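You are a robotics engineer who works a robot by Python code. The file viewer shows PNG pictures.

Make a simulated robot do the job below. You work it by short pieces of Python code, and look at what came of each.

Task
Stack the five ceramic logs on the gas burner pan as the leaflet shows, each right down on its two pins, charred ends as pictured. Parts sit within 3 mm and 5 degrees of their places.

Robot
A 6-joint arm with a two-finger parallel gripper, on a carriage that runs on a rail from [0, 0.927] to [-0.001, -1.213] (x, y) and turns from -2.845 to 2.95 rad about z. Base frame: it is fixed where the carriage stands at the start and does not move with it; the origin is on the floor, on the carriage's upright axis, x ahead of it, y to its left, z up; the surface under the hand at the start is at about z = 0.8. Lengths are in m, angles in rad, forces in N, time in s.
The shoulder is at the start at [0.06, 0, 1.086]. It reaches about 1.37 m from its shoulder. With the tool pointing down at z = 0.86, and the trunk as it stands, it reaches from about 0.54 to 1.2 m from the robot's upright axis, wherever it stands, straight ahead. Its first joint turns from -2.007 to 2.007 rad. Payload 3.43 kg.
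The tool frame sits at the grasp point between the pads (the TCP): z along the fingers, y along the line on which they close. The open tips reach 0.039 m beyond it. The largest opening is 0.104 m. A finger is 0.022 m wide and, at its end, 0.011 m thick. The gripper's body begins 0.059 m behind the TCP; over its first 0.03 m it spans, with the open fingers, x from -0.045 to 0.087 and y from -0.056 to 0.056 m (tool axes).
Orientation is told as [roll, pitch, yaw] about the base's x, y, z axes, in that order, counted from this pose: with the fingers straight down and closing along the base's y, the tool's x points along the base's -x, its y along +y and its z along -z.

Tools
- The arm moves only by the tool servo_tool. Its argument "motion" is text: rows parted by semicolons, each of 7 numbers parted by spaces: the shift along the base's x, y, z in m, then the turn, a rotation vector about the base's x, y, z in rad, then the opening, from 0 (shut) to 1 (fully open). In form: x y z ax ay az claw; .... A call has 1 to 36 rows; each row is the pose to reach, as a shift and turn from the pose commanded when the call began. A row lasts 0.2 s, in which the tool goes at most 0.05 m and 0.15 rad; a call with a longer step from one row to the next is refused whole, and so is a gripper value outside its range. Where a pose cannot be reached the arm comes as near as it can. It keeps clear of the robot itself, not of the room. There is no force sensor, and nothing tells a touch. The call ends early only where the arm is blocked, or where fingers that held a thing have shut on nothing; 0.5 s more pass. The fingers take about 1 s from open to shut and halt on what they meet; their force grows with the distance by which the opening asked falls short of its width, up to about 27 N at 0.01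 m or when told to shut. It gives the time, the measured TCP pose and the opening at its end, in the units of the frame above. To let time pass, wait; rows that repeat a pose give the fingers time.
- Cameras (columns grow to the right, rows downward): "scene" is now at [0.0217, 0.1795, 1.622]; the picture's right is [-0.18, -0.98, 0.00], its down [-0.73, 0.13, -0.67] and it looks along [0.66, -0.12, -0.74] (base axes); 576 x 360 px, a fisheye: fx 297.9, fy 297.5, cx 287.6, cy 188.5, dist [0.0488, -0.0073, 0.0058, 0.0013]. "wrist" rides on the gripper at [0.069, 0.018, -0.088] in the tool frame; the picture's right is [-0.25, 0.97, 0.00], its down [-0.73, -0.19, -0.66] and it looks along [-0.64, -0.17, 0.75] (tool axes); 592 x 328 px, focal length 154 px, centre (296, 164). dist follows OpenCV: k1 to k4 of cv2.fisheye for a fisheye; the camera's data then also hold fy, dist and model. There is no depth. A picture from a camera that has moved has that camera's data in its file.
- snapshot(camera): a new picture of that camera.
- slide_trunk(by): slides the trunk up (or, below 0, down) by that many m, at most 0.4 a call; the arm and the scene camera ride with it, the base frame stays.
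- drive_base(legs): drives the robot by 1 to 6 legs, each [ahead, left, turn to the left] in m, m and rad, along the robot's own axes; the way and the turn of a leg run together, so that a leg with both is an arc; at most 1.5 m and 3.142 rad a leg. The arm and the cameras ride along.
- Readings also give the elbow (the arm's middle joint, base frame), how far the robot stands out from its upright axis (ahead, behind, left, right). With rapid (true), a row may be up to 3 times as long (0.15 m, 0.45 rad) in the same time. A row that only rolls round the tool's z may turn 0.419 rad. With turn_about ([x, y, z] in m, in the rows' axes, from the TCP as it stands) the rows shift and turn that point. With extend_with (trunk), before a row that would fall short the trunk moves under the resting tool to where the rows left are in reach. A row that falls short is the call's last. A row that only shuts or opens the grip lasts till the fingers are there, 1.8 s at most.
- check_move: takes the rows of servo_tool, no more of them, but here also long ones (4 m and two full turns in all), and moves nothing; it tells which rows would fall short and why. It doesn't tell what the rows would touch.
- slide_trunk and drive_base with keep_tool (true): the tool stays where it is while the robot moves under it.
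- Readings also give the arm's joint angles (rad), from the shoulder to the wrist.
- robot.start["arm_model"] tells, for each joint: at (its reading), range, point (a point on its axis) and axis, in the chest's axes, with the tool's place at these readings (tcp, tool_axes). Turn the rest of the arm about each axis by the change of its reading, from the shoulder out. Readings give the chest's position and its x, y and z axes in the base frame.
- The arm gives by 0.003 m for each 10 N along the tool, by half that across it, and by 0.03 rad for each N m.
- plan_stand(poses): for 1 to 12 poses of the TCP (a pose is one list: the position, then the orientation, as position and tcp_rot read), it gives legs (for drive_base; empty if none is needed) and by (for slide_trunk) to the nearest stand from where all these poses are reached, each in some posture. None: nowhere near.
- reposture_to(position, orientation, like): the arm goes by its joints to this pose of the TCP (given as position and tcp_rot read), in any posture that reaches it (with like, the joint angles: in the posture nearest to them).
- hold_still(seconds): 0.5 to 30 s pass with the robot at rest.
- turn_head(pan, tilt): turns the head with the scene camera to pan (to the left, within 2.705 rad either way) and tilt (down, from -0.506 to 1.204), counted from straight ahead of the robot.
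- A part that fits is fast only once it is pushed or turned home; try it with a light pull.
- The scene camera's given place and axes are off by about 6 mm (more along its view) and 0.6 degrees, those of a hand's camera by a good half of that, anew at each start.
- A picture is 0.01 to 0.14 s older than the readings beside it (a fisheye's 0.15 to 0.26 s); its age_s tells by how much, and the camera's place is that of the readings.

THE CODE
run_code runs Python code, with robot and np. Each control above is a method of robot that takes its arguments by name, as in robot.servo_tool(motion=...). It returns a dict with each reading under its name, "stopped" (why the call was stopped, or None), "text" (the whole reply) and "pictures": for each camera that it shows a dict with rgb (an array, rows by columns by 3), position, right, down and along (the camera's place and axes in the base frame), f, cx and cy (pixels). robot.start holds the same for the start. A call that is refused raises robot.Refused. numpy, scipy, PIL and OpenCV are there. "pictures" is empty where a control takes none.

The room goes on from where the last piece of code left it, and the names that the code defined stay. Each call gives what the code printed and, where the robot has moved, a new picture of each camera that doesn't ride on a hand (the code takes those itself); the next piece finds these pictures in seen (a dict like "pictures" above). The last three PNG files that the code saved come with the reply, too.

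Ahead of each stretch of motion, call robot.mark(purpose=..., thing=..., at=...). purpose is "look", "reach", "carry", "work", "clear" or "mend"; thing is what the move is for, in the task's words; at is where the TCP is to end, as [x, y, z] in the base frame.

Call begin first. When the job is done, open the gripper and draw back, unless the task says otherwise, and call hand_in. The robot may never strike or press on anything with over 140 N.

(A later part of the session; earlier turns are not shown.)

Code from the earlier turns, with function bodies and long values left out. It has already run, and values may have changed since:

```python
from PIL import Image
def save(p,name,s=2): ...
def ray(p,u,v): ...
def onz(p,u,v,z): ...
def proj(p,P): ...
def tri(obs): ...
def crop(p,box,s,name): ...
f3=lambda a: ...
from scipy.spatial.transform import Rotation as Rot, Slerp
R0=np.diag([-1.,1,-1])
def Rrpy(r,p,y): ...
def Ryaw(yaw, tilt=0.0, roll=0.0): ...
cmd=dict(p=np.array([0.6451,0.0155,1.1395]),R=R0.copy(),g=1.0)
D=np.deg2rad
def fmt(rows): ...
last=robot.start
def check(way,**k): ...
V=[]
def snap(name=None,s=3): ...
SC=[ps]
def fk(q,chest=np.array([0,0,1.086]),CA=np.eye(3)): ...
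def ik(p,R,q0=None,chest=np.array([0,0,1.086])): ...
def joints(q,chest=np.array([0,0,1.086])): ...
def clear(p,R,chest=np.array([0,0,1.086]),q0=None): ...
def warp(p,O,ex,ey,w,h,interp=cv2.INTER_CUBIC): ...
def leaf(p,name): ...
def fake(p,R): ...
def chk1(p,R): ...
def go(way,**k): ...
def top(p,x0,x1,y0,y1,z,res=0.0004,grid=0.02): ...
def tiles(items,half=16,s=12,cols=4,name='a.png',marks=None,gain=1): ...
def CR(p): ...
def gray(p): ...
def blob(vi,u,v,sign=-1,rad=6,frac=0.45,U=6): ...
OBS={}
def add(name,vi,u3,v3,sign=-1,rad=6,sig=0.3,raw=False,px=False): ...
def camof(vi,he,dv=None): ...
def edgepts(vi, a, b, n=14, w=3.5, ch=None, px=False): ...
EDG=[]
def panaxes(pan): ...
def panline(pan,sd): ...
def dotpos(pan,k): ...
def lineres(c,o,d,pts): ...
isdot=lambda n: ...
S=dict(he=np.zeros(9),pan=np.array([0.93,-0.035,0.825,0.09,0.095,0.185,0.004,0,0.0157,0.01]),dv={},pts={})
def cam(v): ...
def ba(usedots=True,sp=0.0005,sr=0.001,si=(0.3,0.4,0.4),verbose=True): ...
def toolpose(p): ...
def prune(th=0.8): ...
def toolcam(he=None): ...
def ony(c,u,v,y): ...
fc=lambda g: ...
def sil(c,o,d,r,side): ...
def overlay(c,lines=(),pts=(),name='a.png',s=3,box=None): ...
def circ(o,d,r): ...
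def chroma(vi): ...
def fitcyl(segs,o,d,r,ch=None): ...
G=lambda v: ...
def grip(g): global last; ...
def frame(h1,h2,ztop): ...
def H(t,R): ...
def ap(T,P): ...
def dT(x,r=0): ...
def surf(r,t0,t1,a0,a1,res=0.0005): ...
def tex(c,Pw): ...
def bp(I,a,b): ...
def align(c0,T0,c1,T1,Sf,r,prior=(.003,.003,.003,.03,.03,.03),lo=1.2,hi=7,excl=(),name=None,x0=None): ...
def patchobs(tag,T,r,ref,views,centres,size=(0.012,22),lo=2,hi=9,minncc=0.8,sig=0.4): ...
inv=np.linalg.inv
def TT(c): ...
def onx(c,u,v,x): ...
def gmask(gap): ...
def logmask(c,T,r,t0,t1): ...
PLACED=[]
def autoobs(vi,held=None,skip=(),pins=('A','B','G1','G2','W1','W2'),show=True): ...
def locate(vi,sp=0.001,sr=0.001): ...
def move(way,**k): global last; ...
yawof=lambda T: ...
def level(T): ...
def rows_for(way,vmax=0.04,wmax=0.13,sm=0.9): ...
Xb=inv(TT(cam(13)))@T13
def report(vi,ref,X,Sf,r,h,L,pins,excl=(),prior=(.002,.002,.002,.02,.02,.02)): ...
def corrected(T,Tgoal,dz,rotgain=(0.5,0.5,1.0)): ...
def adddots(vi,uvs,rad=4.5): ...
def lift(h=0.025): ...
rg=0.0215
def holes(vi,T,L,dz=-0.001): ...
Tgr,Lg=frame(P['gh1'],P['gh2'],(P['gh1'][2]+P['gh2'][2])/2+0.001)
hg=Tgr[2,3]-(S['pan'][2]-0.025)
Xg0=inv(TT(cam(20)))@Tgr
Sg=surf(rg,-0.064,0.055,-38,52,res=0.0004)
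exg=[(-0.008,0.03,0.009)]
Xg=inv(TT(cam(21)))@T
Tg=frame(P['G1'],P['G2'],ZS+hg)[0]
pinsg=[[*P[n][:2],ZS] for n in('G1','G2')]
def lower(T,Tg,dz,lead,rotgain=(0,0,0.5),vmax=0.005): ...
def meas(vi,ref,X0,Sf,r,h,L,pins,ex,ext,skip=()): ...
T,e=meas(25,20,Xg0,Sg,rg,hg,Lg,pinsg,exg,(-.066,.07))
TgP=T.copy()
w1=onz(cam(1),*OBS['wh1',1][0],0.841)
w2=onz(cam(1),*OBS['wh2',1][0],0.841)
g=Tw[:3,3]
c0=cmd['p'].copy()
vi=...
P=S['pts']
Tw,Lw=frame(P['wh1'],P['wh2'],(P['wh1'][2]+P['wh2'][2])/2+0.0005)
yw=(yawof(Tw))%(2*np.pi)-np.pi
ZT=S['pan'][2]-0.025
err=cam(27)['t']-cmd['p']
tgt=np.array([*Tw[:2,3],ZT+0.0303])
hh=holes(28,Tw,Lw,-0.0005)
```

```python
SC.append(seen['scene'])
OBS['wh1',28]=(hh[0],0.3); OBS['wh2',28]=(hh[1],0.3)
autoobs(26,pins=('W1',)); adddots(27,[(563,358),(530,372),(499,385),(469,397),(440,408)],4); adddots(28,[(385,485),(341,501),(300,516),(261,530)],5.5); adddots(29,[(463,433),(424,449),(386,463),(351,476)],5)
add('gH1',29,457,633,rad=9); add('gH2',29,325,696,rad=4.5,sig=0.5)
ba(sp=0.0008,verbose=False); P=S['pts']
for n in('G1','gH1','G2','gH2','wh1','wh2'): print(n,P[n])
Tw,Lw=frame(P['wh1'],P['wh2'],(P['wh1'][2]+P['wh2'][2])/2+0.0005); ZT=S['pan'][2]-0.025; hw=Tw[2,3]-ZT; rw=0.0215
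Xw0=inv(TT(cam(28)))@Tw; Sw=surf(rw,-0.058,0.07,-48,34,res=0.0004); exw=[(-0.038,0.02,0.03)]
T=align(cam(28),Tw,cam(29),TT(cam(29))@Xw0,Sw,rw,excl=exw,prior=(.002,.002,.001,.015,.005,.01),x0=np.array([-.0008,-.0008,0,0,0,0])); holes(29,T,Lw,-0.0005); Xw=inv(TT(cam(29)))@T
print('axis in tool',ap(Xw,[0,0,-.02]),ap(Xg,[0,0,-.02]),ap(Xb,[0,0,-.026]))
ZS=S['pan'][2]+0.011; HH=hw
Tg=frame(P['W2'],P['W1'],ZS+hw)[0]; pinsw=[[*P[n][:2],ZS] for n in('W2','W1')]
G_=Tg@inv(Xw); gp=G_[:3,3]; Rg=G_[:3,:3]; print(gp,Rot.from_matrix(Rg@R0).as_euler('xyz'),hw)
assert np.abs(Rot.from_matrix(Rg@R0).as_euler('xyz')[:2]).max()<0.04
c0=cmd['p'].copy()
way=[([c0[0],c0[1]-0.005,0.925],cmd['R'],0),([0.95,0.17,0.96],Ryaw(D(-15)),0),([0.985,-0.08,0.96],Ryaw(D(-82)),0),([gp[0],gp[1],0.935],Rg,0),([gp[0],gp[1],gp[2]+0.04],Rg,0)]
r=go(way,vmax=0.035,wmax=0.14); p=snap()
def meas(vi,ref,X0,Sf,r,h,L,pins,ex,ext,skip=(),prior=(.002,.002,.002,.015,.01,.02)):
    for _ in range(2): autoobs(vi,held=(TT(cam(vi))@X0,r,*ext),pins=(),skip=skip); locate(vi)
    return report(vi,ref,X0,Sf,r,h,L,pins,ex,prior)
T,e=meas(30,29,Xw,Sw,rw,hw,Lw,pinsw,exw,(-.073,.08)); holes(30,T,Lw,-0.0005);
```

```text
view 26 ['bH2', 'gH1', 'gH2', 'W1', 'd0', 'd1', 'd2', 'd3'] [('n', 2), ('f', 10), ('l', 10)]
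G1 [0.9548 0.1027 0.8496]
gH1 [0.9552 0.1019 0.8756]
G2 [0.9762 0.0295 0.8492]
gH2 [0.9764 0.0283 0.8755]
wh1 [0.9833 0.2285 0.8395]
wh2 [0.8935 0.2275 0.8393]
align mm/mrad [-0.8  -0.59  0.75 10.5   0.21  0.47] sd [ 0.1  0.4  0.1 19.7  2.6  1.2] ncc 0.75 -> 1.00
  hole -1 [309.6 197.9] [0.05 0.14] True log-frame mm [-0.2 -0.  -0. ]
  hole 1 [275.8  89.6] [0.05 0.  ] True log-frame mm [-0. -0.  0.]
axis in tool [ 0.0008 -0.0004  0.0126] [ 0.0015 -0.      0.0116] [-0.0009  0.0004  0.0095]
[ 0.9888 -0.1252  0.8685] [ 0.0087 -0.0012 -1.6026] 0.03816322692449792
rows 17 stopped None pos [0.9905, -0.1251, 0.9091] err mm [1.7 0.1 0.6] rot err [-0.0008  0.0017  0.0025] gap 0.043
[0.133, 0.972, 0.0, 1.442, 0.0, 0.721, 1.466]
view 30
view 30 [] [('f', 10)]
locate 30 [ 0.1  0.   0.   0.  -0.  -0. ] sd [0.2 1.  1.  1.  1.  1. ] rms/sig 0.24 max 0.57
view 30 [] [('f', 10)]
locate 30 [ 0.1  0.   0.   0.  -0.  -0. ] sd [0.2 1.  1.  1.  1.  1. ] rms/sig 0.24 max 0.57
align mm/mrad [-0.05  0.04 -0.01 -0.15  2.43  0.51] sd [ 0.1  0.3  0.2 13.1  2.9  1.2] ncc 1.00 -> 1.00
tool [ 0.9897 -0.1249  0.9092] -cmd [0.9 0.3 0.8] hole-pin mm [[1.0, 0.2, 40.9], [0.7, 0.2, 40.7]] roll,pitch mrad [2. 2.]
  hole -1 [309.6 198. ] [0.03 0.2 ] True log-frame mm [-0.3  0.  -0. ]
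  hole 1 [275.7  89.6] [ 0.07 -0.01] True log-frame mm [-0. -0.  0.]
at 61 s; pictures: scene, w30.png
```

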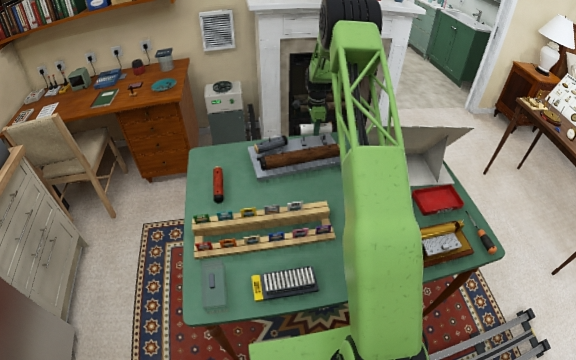

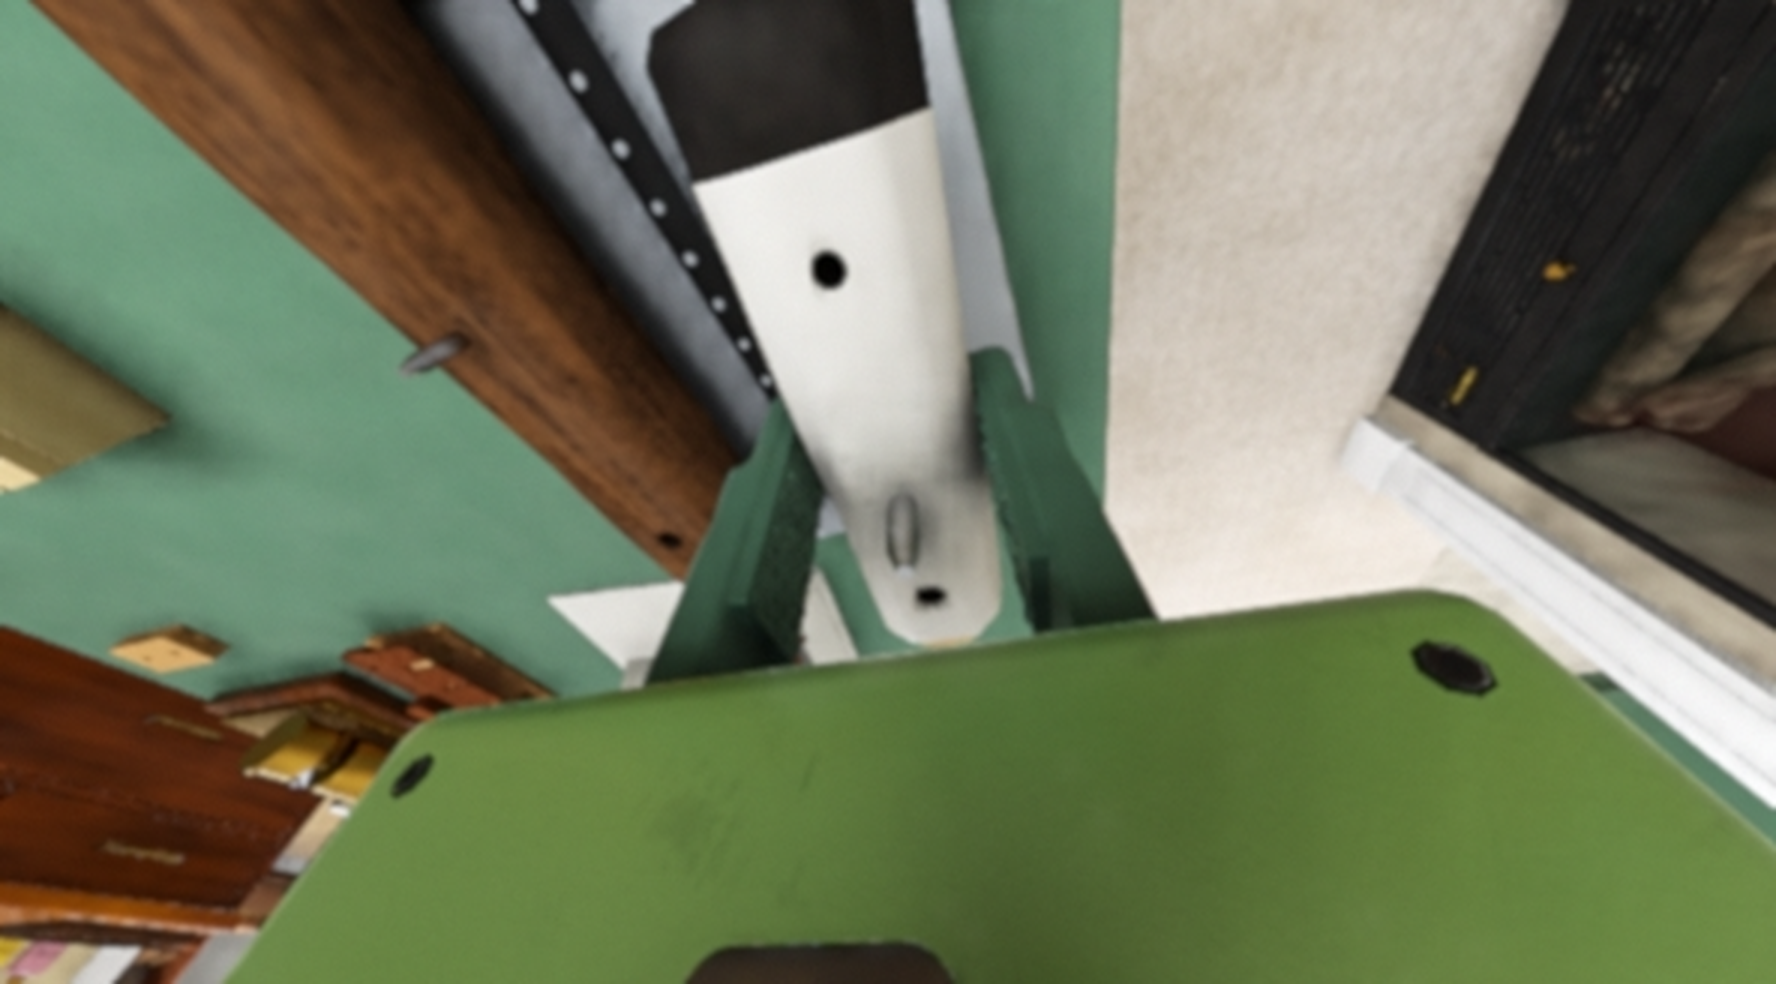

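```python
SC.append(seen['scene'])
def autodots(vi,held=None):
    c=cam(vi); m=gmask(V[vi]['read']['finger_gap'])
    for L in PLACED+([held] if held else []): m|=logmask(c,L[0],L[1]-0.001,*L[2:])
    found={}
    for k in range(21):
        X=dotpos(S['pan'],k)
        if (X-c['position'])@c['along']<0.02: continue
        uv=proj(c,X); u,v=np.round(uv).astype(int); sp=np.linalg.norm(uv-proj(c,dotpos(S['pan'],k+1)))
        if not(6<u<585 and 6<v<320) or m[v-2:v+3,u-2:u+3].any() or sp<9: continue
        rad=min(max(sp*.27,3.5),6); b,ok,a=blob(vi,*uv,1,rad,0.6); b,ok,a=blob(vi,*b,1,rad,0.6)
        if ok and np.linalg.norm(b-uv)<4: found[k]=(b,b-uv)
    if found:
        md=np.median([f[1] for f in found.values()],0)
        for k,(b,d) in found.items():
            if np.linalg.norm(d-md)<1.2: OBS['d%d'%k,vi]=(b,0.25)
def autoholes(vi,held=None):
    c=cam(vi); m=gmask(V[vi]['read']['finger_gap'])
    for L in PLACED[3:]+([held] if held else []): m|=logmask(c,*L)
    for n in('bH1','bH2','gH1','gH2','wH1','wH2'):
        if n not in S['pts']: continue
        X=S['pts'][n]
        if (X-c['position'])@c['along']<0.03: continue
        uv=proj(c,X); rad=np.abs(proj(c,circ(X,np.array([0,0,1.]),.0045 if n[-1]=='1' else .003))-uv).max()*1.3+2.5; u,v=np.round(uv).astype(int); q=int(rad*.7)
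        if not(rad<u<591-rad and rad<v<320) or m[v-q:v+q+1,u-q:u+q+1].any(): continue
        b,ok,_=blob(vi,*uv,rad=rad); b,ok,_=blob(vi,*b,rad=rad)
        if ok and np.linalg.norm(b-uv)<4: OBS[n,vi]=(b,0.4)
def loc(vi,held=None,skip=()):
    import io,contextlib
    for it in range(2):
        with contextlib.redirect_stdout(io.StringIO()):
            autoobs(vi,held=held,pins=(),skip=tuple(skip)+tuple('d%d'%k for k in range(21))); autodots(vi,held); autoholes(vi,held)
            if it==0: locate(vi)
    print([k[0] for k in OBS if k[1]==vi],[(e[1],len(e[2])) for e in EDG if e[0]==vi]); locate(vi)
def meas(vi,ref,X0,Sf,r,h,L,pins,ex,ext,skip=(),prior=(.002,.002,.002,.015,.01,.02)):
    loc(vi,(TT(cam(vi))@X0,r,*ext),skip); return report(vi,ref,X0,Sf,r,h,L,pins,ex,prior)
aw=(29,Xw,Sw,rw,hw,Lw,pinsw,exw,(-.073,.08))
T,e=meas(30,*aw)
assert np.abs(e[:,:2]).max()<0.003
vi=lower(T,Tg,0.018,0.010,(0,0,0.5)); T,e=meas(vi,*aw)
if e[:,2].max()<0.0197 and np.abs(e[:,:2]).max()<0.002:
    vi=lower(T,Tg,-0.001,0.006,(0,0,0)); T,e=meas(vi,*aw)
```

```text
['d10', 'd11', 'd12', 'd13', 'd14', 'd15'] [('f', 10)]
locate 30 [ 0.2 -0.3 -0.5 -0.1 -0.  -0.2] sd [0.1 0.1 0.3 1.  1.  1. ] rms/sig 0.26 max 0.53
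align mm/mrad [-0.05  0.04 -0.01 -0.15  2.43  0.51] sd [ 0.1  0.3  0.2 13.1  2.9  1.2] ncc 1.00 -> 1.00
tool [ 0.9899 -0.1252  0.9088] -cmd [1.  0.  0.3] hole-pin mm [[1.1, -0.1, 40.4], [0.8, -0.0, 40.2]] roll,pitch mrad [2.  2.1]
step [ -0.9   0.1 -22.3]
rows 7 stopped None pos [0.9883, -0.1241, 0.8864] err mm [0.4 1.1 0.2] rot err [-0.0008  0.0017  0.0042] gap 0.043
[0.133, 0.995, 0.0, 1.447, 0.0, 0.693, 1.466]
view 31
['d10', 'd11', 'd12', 'd13', 'd14', 'd15'] [('f', 10)]
locate 31 [-0.6  0.6 -0.  -0.   0.  -0.1] sd [0.1 0.1 0.2 1.  1.  0.9] rms/sig 0.31 max 0.63
align mm/mrad [-0.06  0.08 -0.01  0.8   2.57  0.23] sd [ 0.1  0.3  0.2 13.2  2.9  1.2] ncc 1.00 -> 1.00
tool [ 0.9885 -0.1249  0.8864] -cmd [0.6 0.2 0.2] hole-pin mm [[-0.4, 0.1, 18.0], [-0.7, 0.2, 17.7]] roll,pitch mrad [2.1 3.4]
step [  0.5  -0.2 -18.9]
rows 6 stopped None pos [0.9899, -0.1226, 0.8685] err mm [1.5 2.7 1.2] rot err [0.0003 0.0037 0.0032] gap 0.043
[0.133, 1.014, 0.0, 1.445, -0.002, 0.675, 1.47]
view 32
['d10', 'd11', 'd12', 'd13', 'd14', 'd15'] [('f', 9)]
locate 32 [ 0.5 -0.   0.  -0.1 -0.1  0. ] sd [0.1 0.1 0.2 1.  1.  0.9] rms/sig 0.27 max 0.62
align mm/mrad [-0.05  0.04 -0.   -0.94  2.42  0.37] sd [ 0.1  0.3  0.2 13.2  2.9  1.1] ncc 1.00 -> 1.00
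tool [ 0.9893 -0.1246  0.8686] -cmd [0.9 0.7 1.2] hole-pin mm [[0.4, 0.5, 0.2], [0.3, 0.6, -0.0]] roll,pitch mrad [3.5 2.5]
at 64 s; pictures: scene, w31.png, w32.png
```

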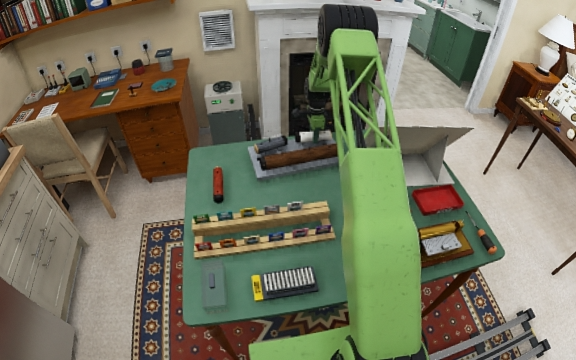

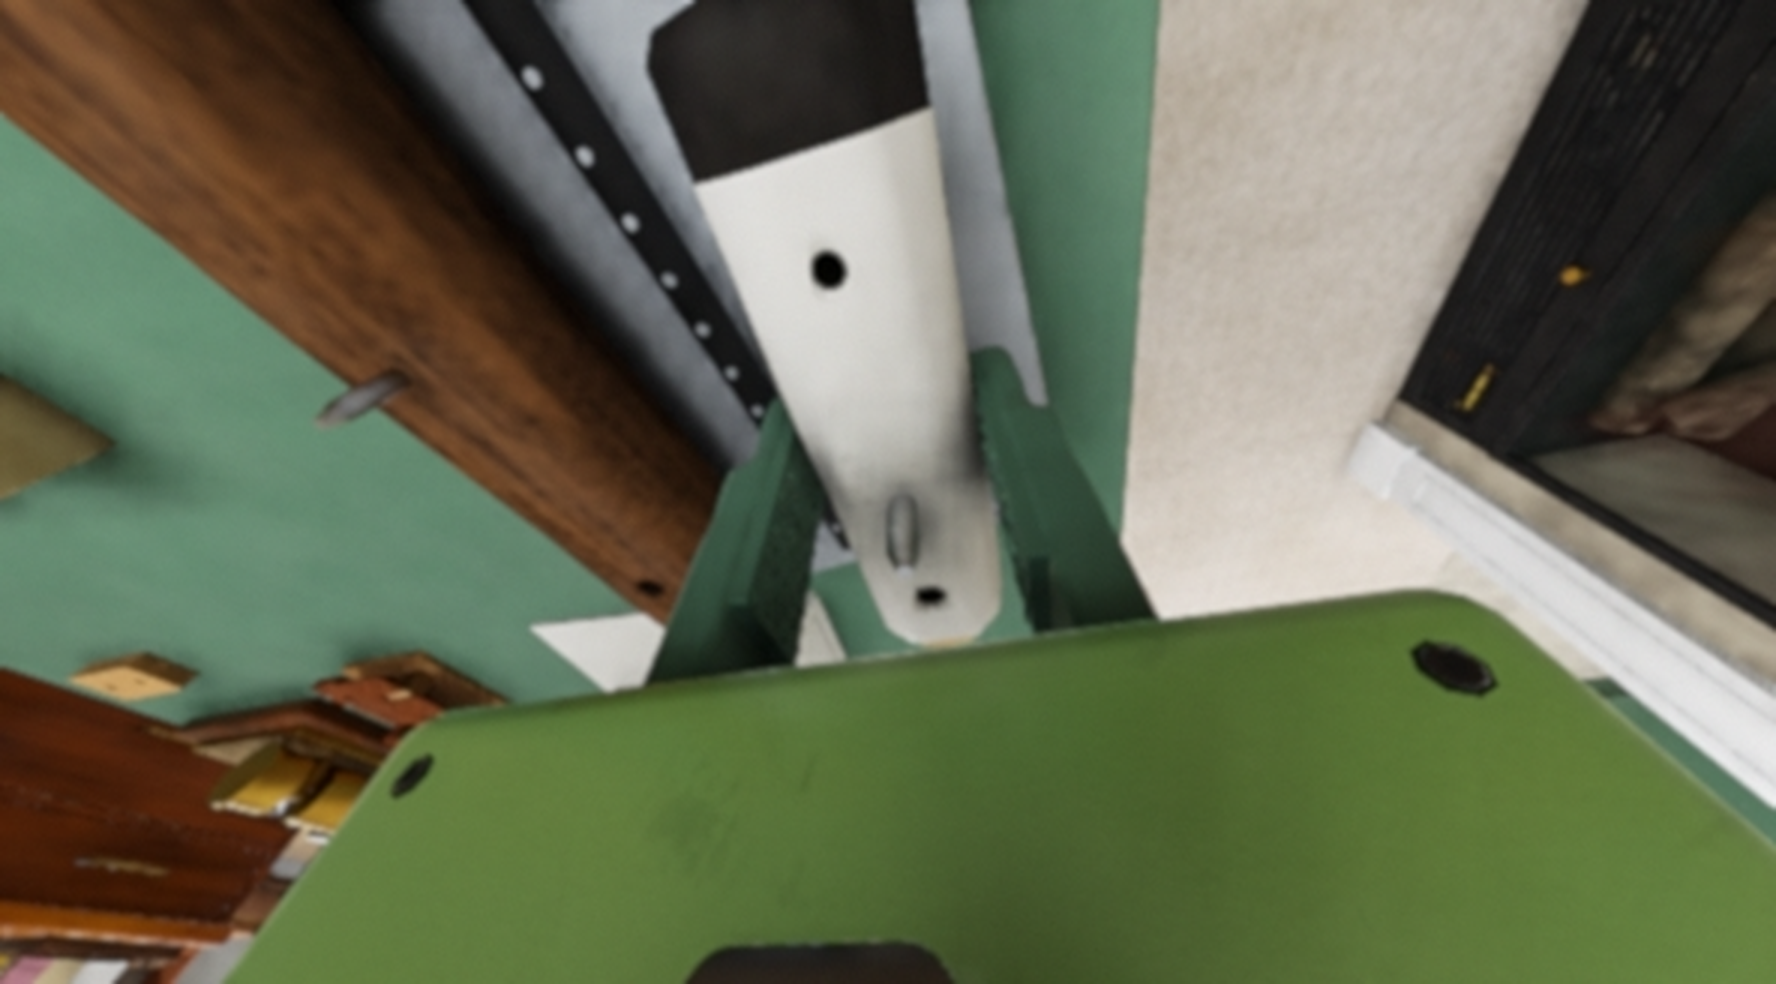

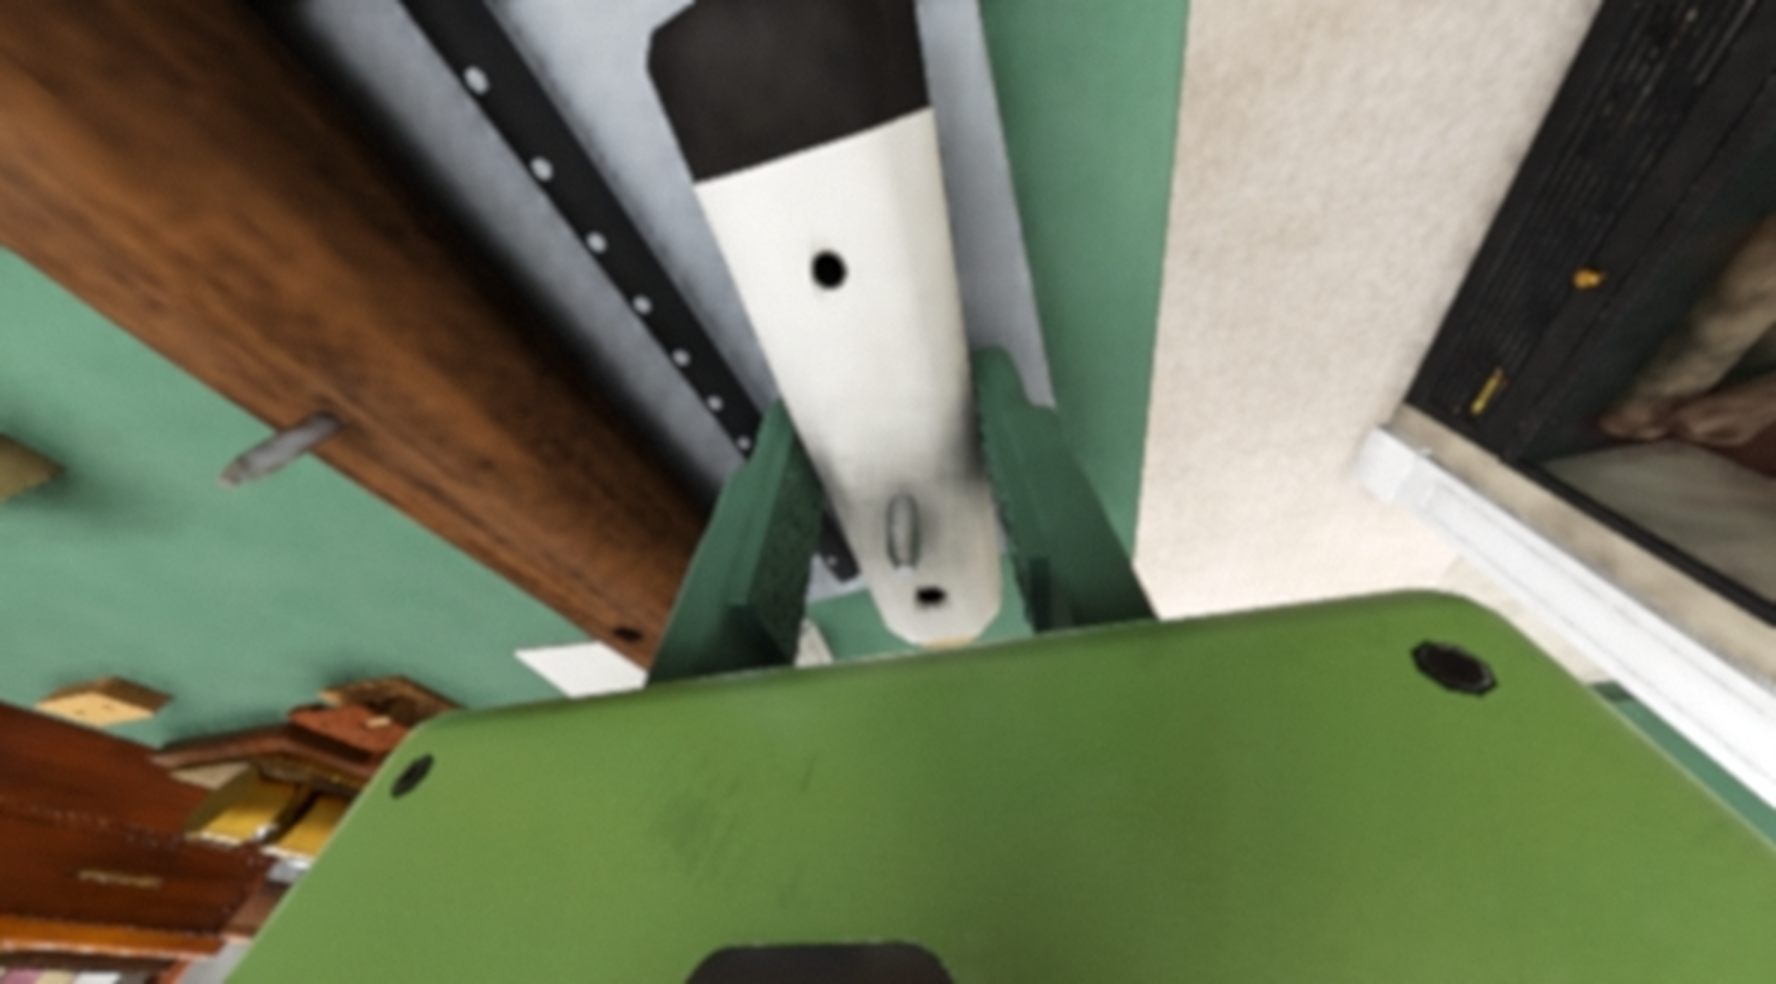

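```python
SC.append(seen['scene'])
robot.mark(purpose='clear',thing='white ceramic log',at=[0.988,-0.125,0.96])
grip(0.52); snap()
T,e=meas(33,*aw); TwP=T.copy(); hh=holes(33,T,Lw,-0.0005); OBS['wH1',33]=(hh[0],0.3); OBS['wH2',33]=(hh[1],0.3); PLACED.append((TwP,rw,-.073,.08))
c0=cmd['p'].copy()
go([(c0+[0,0,0.05],cmd['R'],0.52),([0.99,-0.125,0.96],Ryaw(D(-100)),0.56)],vmax=0.035); snap()
for by in(-0.15,-0.25,-0.36): print(clear(cmd['p']+[0,by,0],cmd['R'],chest=np.array([0,by,1.086])))
print(clear([0.995,-0.545,0.83],Ryaw(D(-110)),chest=np.array([0,-0.36,1.086])))
Image.fromarray(top(cam(19),0.9,1.07,-0.68,-0.42,0.82,res=0.0003,grid=0.02)).save('a.png')
def drive(dy):
    global last
    t0,Ra=toolpose(robot.snapshot(camera='wrist')['pictures']['wrist']); b0=np.array(last['robot x, y, heading'])
    r=robot.drive_base(legs=[[0,dy,0]]); last=r; print(r['text'])
    t1,Rb=toolpose(robot.snapshot(camera='wrist')['pictures']['wrist']); rv=Rot.from_matrix(Rb@Ra.T).as_rotvec(); print(t1-t0,rv,np.array(r['robot x, y, heading'])-b0)
    cmd.update(p=cmd['p']+t1-t0,R=Rot.from_rotvec([0,0,rv[2]]).as_matrix()@cmd['R'])
    assert not r['stopped']
robot.mark(purpose='reach',thing='tan ceramic log',at=[0.995,-0.545,0.831])
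drive(-0.36); snap();
```

```text
stopped None pos [0.9899, -0.1221, 0.8681] [0.005, -0.001, -1.601] gap 0.0541 [0.133, 1.014, 0.0, 1.445, -0.002, 0.675, 1.47]
view 33
['d10', 'd11', 'd12', 'd13', 'd14', 'd15'] [('f', 8), ('r', 2)]
locate 33 [ 0.3 -0.8 -0.7 -0.3 -0.1 -0.2] sd [0.1 0.1 0.2 1.  1.  0.9] rms/sig 0.31 max 0.77
align mm/mrad [-0.6  -0.04  0.03 -1.95  1.72 -0.1 ] sd [ 0.1  0.3  0.2 13.5  3.   1.2] ncc 0.92 -> 1.00
tool [ 0.9894 -0.124   0.8683] -cmd [1.  1.4 1. ] hole-pin mm [[0.6, 0.6, -0.0], [0.4, 0.7, -0.2]] roll,pitch mrad [0.4 2.1]
  hole -1 [309.8 198.4] [0.05 0.21] True log-frame mm [-0.3  0.  -0. ]
  hole 1 [276.2  90.8] [ 0.06 -0.02] True log-frame mm [ 0. -0.  0.]
rows 5 stopped None pos [0.9881, -0.1242, 0.9603] err mm [-1.9  0.8  0.3] rot err [-0.0017 -0.0038  0.0013] gap 0.0573
[0.133, 0.92, 0.0, 1.431, -0.002, 0.785, 1.614]
view 34
(array([0.13, 0.92, 0.  , 1.43, 0.  , 0.79, 1.61]), np.float64(0.0), 'forearm', np.float64(0.239), 'hand', np.float64(0.141))
(array([0.13, 0.92, 0.  , 1.43, 0.  , 0.79, 1.61]), np.float64(0.0), 'forearm', np.float64(0.246), 'hand', np.float64(0.15))
(array([0.13, 0.92, 0.  , 1.43, 0.  , 0.79, 1.61]), np.float64(0.0), 'forearm', np.float64(0.254), 'hand', np.float64(0.161))
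(array([0.2 , 1.07, 0.  , 1.39, 0.  , 0.68, 1.72]), np.float64(0.0), 'forearm', np.float64(0.188), 'hand', np.float64(0.126))
time_s: 69.1
position: [0.9873, -0.4933, 0.9615]
tcp_rot: [0.002, -0.001, -1.753]
finger_gap: 0.0573
joint angles: [0.133, 0.922, 0.0, 1.431, -0.002, 0.785, 1.614]
elbow: [0.6346, -0.443, 1.4653]
trunk travel left (down, up): [-0.701, 0.289]
robot x, y, heading: [-0.0007, -0.3621, -0.009]
stands out: [1.053, 0.247, 1.52, 1.081]
chest position: [0.0003, -0.3627, 1.086]
chest axes: [[1.0, -0.007, 0.0], [0.007, 1.0, 0.0], [0.0, 0.0, 1.0]]
head pan, tilt: [-0.183, 0.831]
[-0.0017 -0.3692  0.0001] [-0.0015 -0.0003 -0.0065] [ 0.0006 -0.3626 -0.01  ]
view 35
at 69 s; pictures: scene, w34.png, a.png, w35.png
```

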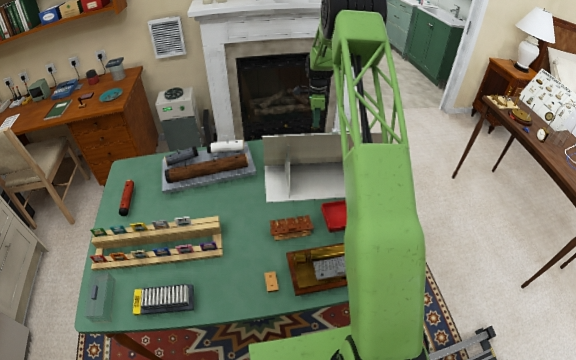

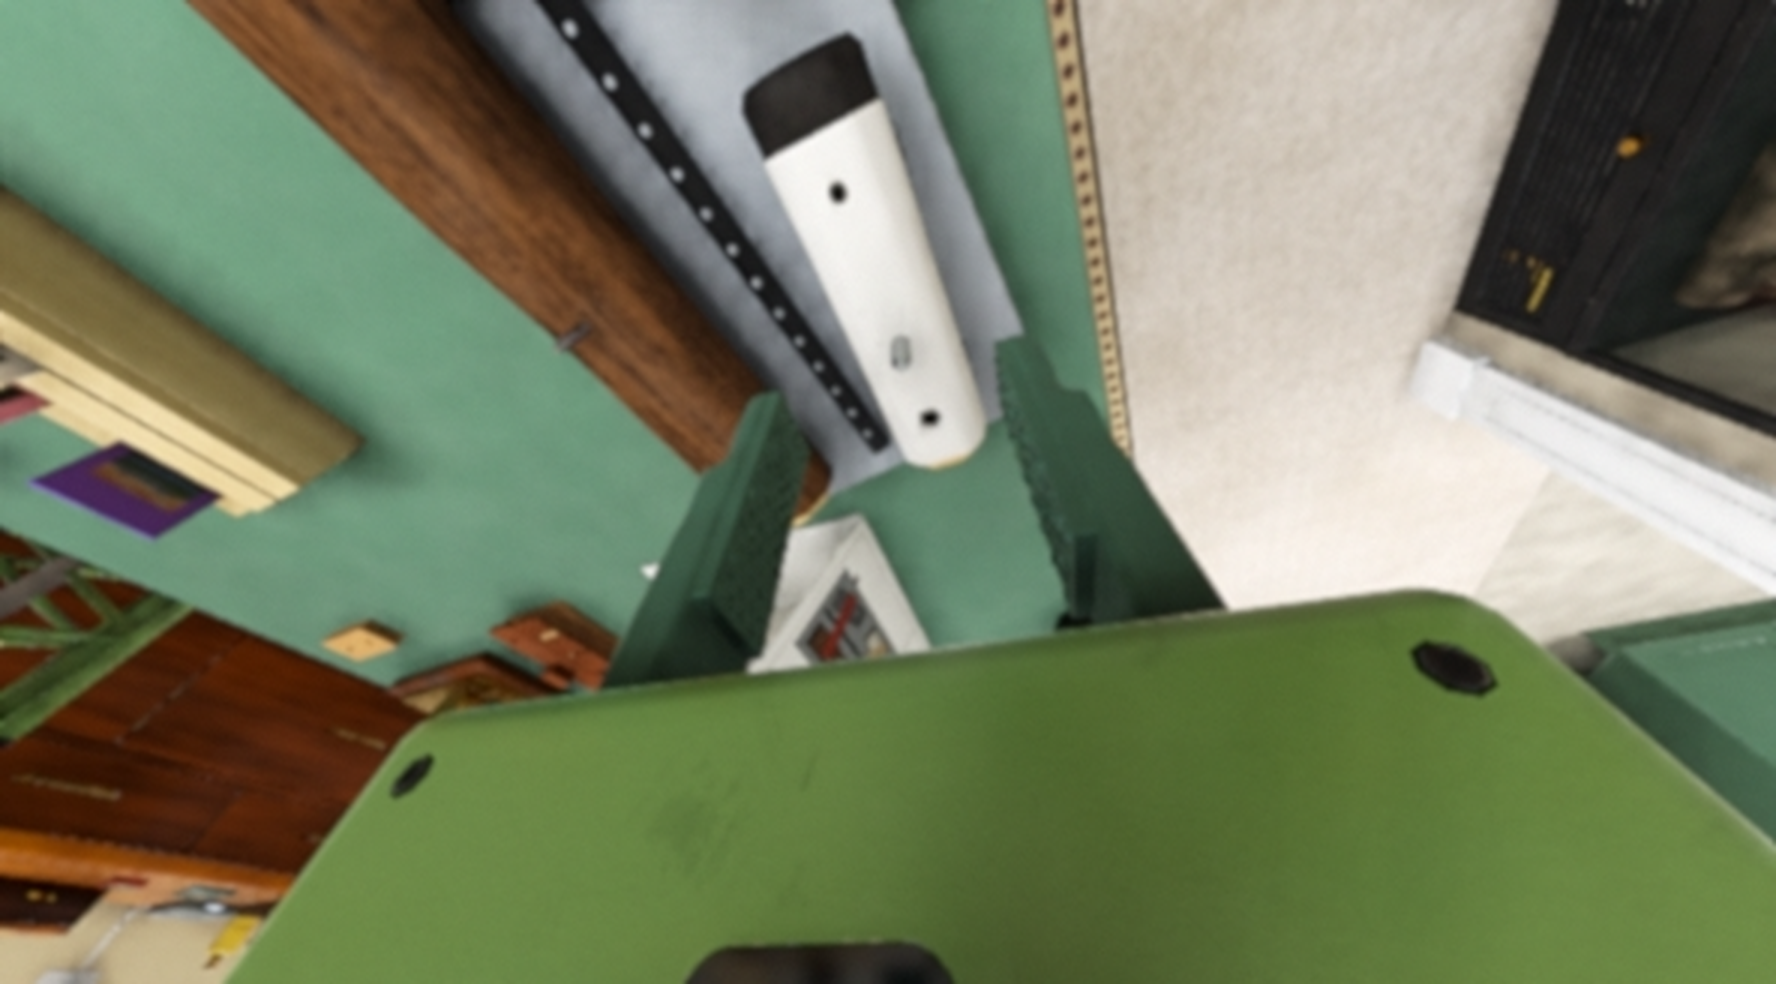

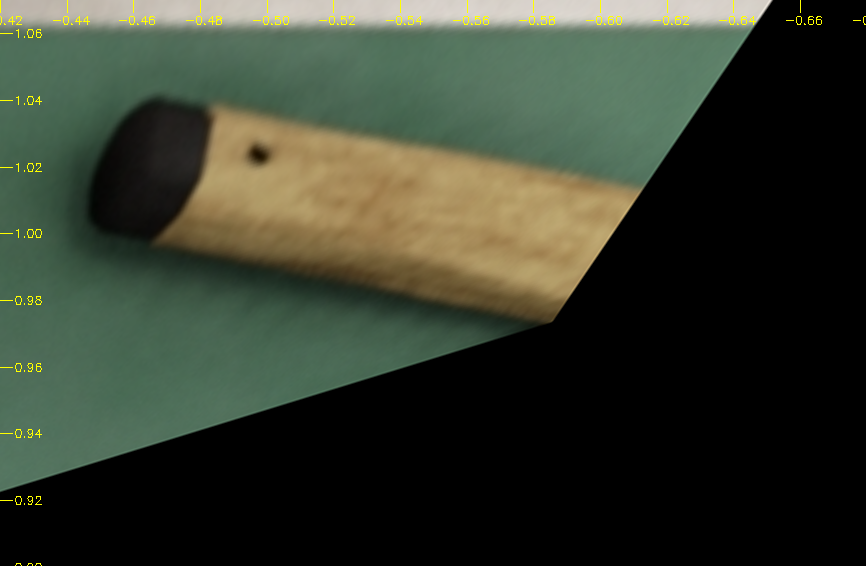

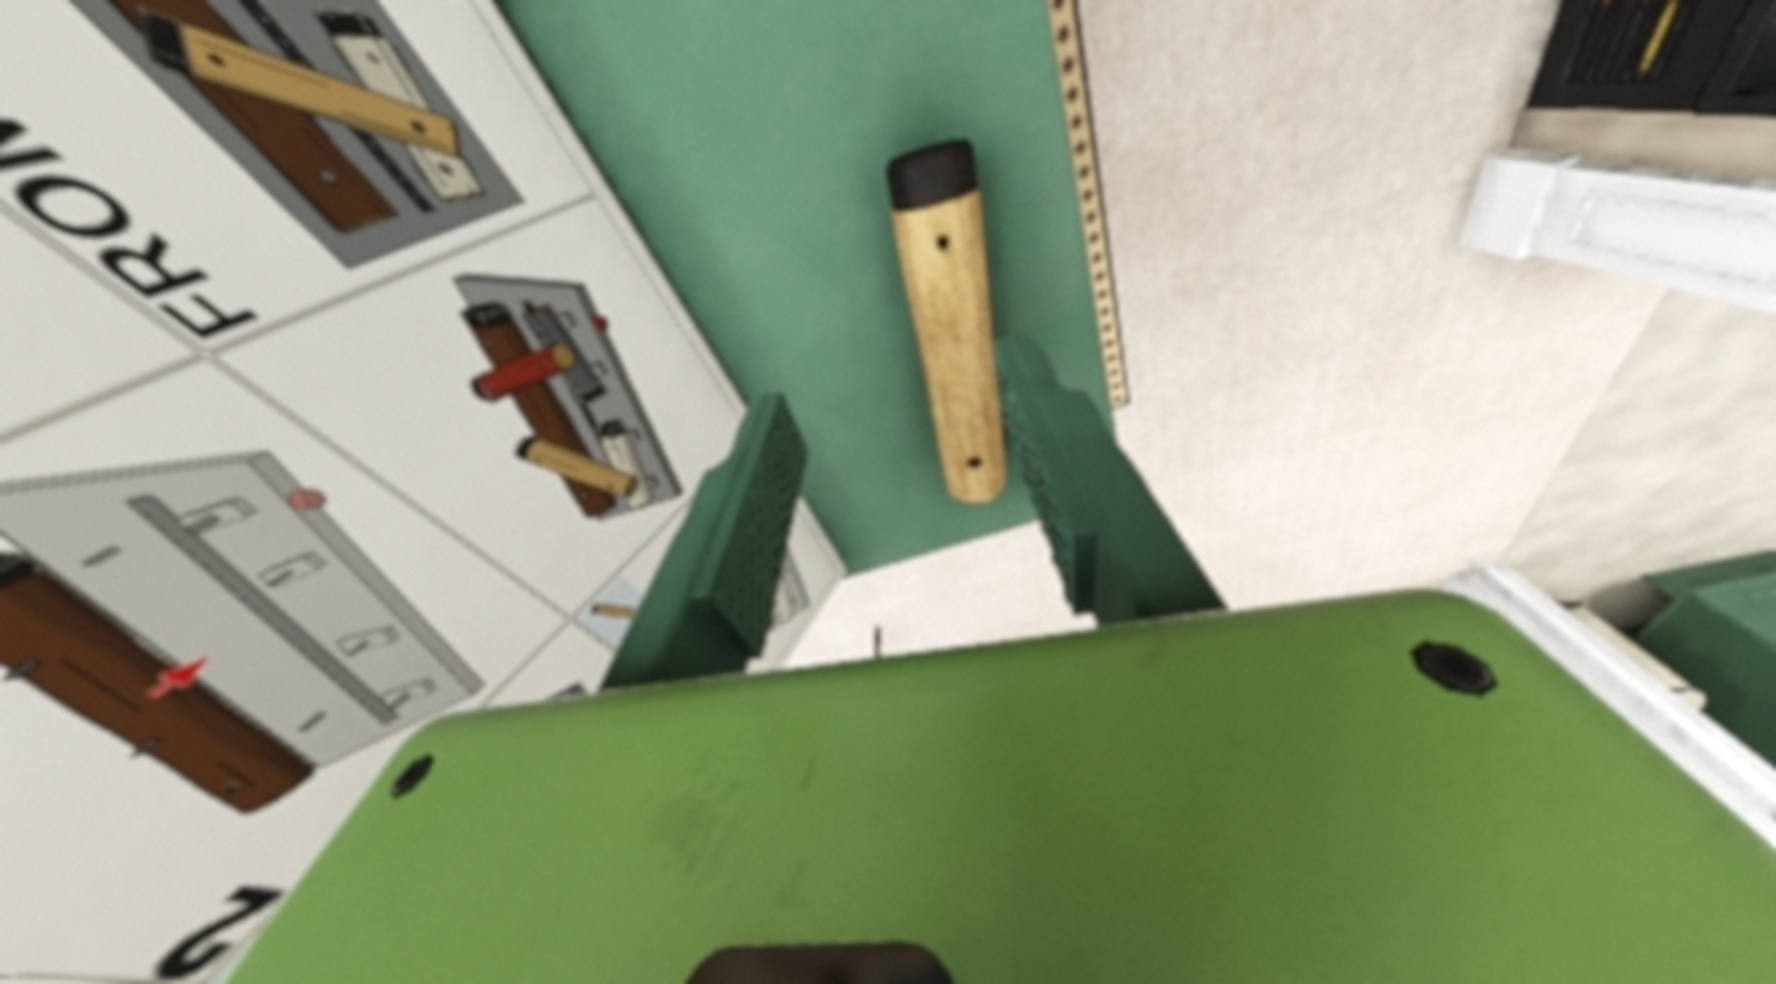

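```python
SC.append(seen['scene'])
loc(34); add('wH2',34,838,192,rad=6); add('wH1',34,930,417,rad=6)
for vi,u,v in[(30,669,541),(31,650,588),(32,628,634)]: add('bH1',vi,u,v,rad=7,sig=0.4)
add('th2',35,942,242,rad=5); add('th1',35,974,462,rad=4.5)
ba(sp=0.0008,verbose=False); P=S['pts']
for n in('bH1','bH2','gH1','gH2','wH1','wH2','W2','W1','th2'): print(n,P[n])
t1=onz(cam(35),*OBS['th1',35][0],P['th2'][2]); Tt,Lt=frame(t1,P['th2'],P['th2'][2]+.0005); print(Tt[:3,3],Lt,np.degrees(yawof(Tt)),S['dv'][35],S['pan'])
FB=frame(P['bH1'],P['bH2'],0.876)[0]; FG=frame(P['gH1'],P['gH2'],0.876)[0]; FW=frame(P['wH1'],P['wH2'],0.876)[0]
def pinlines(c,base,r,h=0.025):
    w=c['position']-base; n=np.cross(w,[0,0,1.]); n/=np.linalg.norm(n); z=np.array([0,0,1.])
    return [np.array([base+n*r,base+n*r+z*(h-.005),base+z*h,base-n*r+z*(h-.005),base-n*r]),circ(base,z,r)]
def pinviews(items,name,half=24,s=7,cols=5):
    ims=[]
    for vi,base,r in items:
        c=cam(vi); u,v=np.round(proj(c,base+[0,0,.012])).astype(int); c=dict(c); c['rgb']=np.uint8(255*(c['rgb']/255.)**.75)
        ims.append(overlay(c,pinlines(c,base,r),name=None,s=s,box=(u-half,v-half,u+half,v+half)))
    while len(ims)%cols: ims.append(ims[0]*0)
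    Image.fromarray(np.vstack([np.hstack(ims[i:i+cols]) for i in range(0,len(ims),cols)])).save(name)
b1=ap(FB,[-0.0356,0,0]); b2=ap(FB,[0.0751,0,0]); gpn=ap(FG,[-0.002,0,0])
wp=onz(cam(34),f3(902),f3(344),0.876); print(ap(inv(FW),wp)); wp=ap(FW,[ap(inv(FW),wp)[0],0,0]); print(b1,wp,np.linalg.norm(b1-wp),b2,gpn,np.linalg.norm(b2-gpn))
pinviews([(v,b1,.002) for v in(17,18,30,32,34)]+[(33,wp,.003),(34,wp,.003),(25,gpn,.003),(26,gpn,.003),(29,gpn,.003)]+[(v,b2,.002) for v in(18,22,25,26,27)],'a.png')
```

```text
['d8', 'd9', 'd10', 'd11', 'd12', 'd13', 'd14', 'd15', 'd16', 'd17'] [('f', 10), ('r', 3)]
locate 34 [-0.2 -0.2 -0.6 -0.1  0.   0. ] sd [0.2 0.2 0.3 1.  1.  0.9] rms/sig 0.29 max 1.11
bH1 [ 0.8915 -0.1621  0.8758]
bH2 [0.8658 0.0766 0.876 ]
gH1 [0.9551 0.1019 0.8758]
gH2 [0.9764 0.0283 0.8756]
wH1 [ 0.9876 -0.1689  0.8755]
wH2 [ 0.9901 -0.0792  0.8738]
W2 [ 0.987  -0.1693  0.8483]
W1 [ 0.99   -0.0796  0.8492]
th2 [ 1.0153 -0.4856  0.8346]
[ 1.0036 -0.5437  0.8351] 0.11861812288706204 78.67463335147342 [ 0.0002  0.0001 -0.      0.     -0.      0.    ] [ 0.9292 -0.0371  0.8268  0.1067  0.0949  0.1851  0.002  -0.0002  0.015
  0.0124]
[-0.0091 -0.001   0.    ]
[ 0.8825 -0.0782  0.876 ] [ 0.9886 -0.1332  0.876 ] 0.11951495227391876 [0.8706 0.0319 0.876 ] [0.9652 0.067  0.876 ] 0.10089529994412158
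at 69 s; pictures: a.png
```

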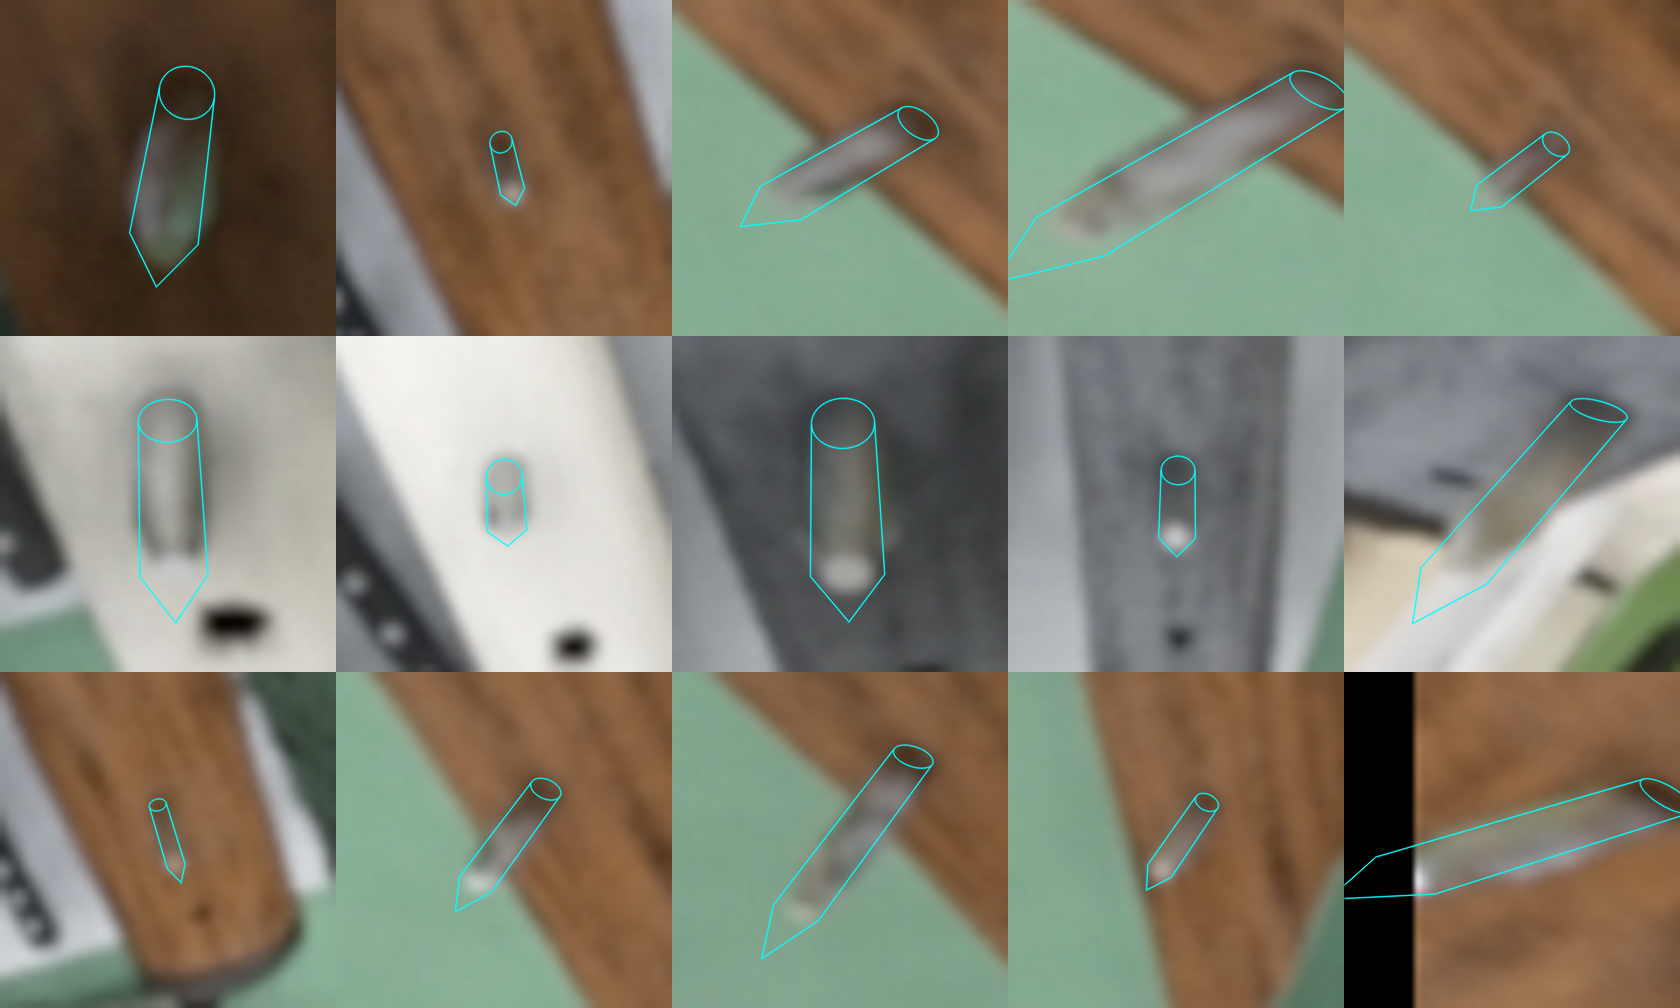

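```python
ZT=S['pan'][2]-0.025
yt=yawof(Tt)-np.pi; g=Tt[:3,3]
go([([g[0],g[1],0.905],Ryaw(yt),0.52),([g[0],g[1],0.878],Ryaw(yt),0.5)],vmax=0.03); snap()
hh=holes(36,Tt,Lt,-0.0005); OBS['th1',36]=(hh[0],0.3); OBS['th2',36]=(hh[1],0.3)
z=P['th2'][2]; Tt,Lt=frame(onz(cam(36),*hh[0],z),onz(cam(36),*hh[1],z),z+.0005); yt=yawof(Tt)-np.pi
err=cam(36)['t']-cmd['p']; ey=Rot.from_matrix(cam(36)['R']@cmd['R'].T).as_rotvec()[2]; tgt=np.array([*Tt[:2,3],ZT+0.0288]); print(Lt,err,ey,tgt)
assert np.linalg.norm((tgt-cam(36)['t'])[:2])<0.005
go([(tgt-err*[1,.7,.7],Ryaw(yt-ey),0.5)],vmax=0.02); snap(); print(cam(37)['t'],tgt)
hh=holes(37,Tt,Lt,-0.0005); OBS['th1',37]=(hh[0],0.3); OBS['th2',37]=(hh[1],0.3)
assert abs(ap(inv(Tt),cam(37)['t'])[1])<0.003
grip(0.0)
robot.mark(purpose='carry',thing='tan ceramic log',at=[0.9355,-0.106,0.905])
lift(); snap();
```

```text
rows 6 stopped None pos [1.003, -0.5424, 0.8805] err mm [-0.6  1.3  2.5] rot err [-0.0016 -0.0027  0.0005] gap 0.0511
[0.182, 1.03, 0.0, 1.368, 0.0, 0.74, 1.58]
view 36
  hole -1 [309.4 170. ] [ 0.14 -0.45] True log-frame mm [ 0.7 -0.3  0. ]
  hole 1 [276.9  47.7] [0.11 0.43] True log-frame mm [-0.2  0.   0. ]
0.11770055177381285 [-0.0001  0.0001  0.0006] -0.0003632562011042942 [ 1.0038 -0.5436  0.8306]
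rows 5 stopped None pos [1.0058, -0.5442, 0.8309] err mm [ 1.9 -0.6  0.7] rot err [-0.0016 -0.0027 -0.0024] gap 0.0511
[0.182, 1.084, 0.0, 1.361, 0.0, 0.693, 1.58]
view 37
[ 1.0063 -0.5439  0.8306] [ 1.0038 -0.5436  0.8306]
  hole -1 [310.2 205. ] [0.77 0.44] True log-frame mm [-0.9 -0.6  0. ]
  hole 1 [261.8  59.5] [1.72 0.03] True log-frame mm [-0.2 -0.8  0. ]
stopped None pos [1.0053, -0.5441, 0.8304] [0.003, -0.001, -1.768] gap 0.0372 [0.182, 1.084, 0.0, 1.363, 0.0, 0.691, 1.58]
rows 4 stopped None pos [1.003, -0.5429, 0.8574] err mm [-0.9  0.7  2.2] rot err [-0.0016 -0.0027 -0.0024] gap 0.0372
view 38
at 74 s; pictures: scene, w36.png, w37.png, w38.png
```

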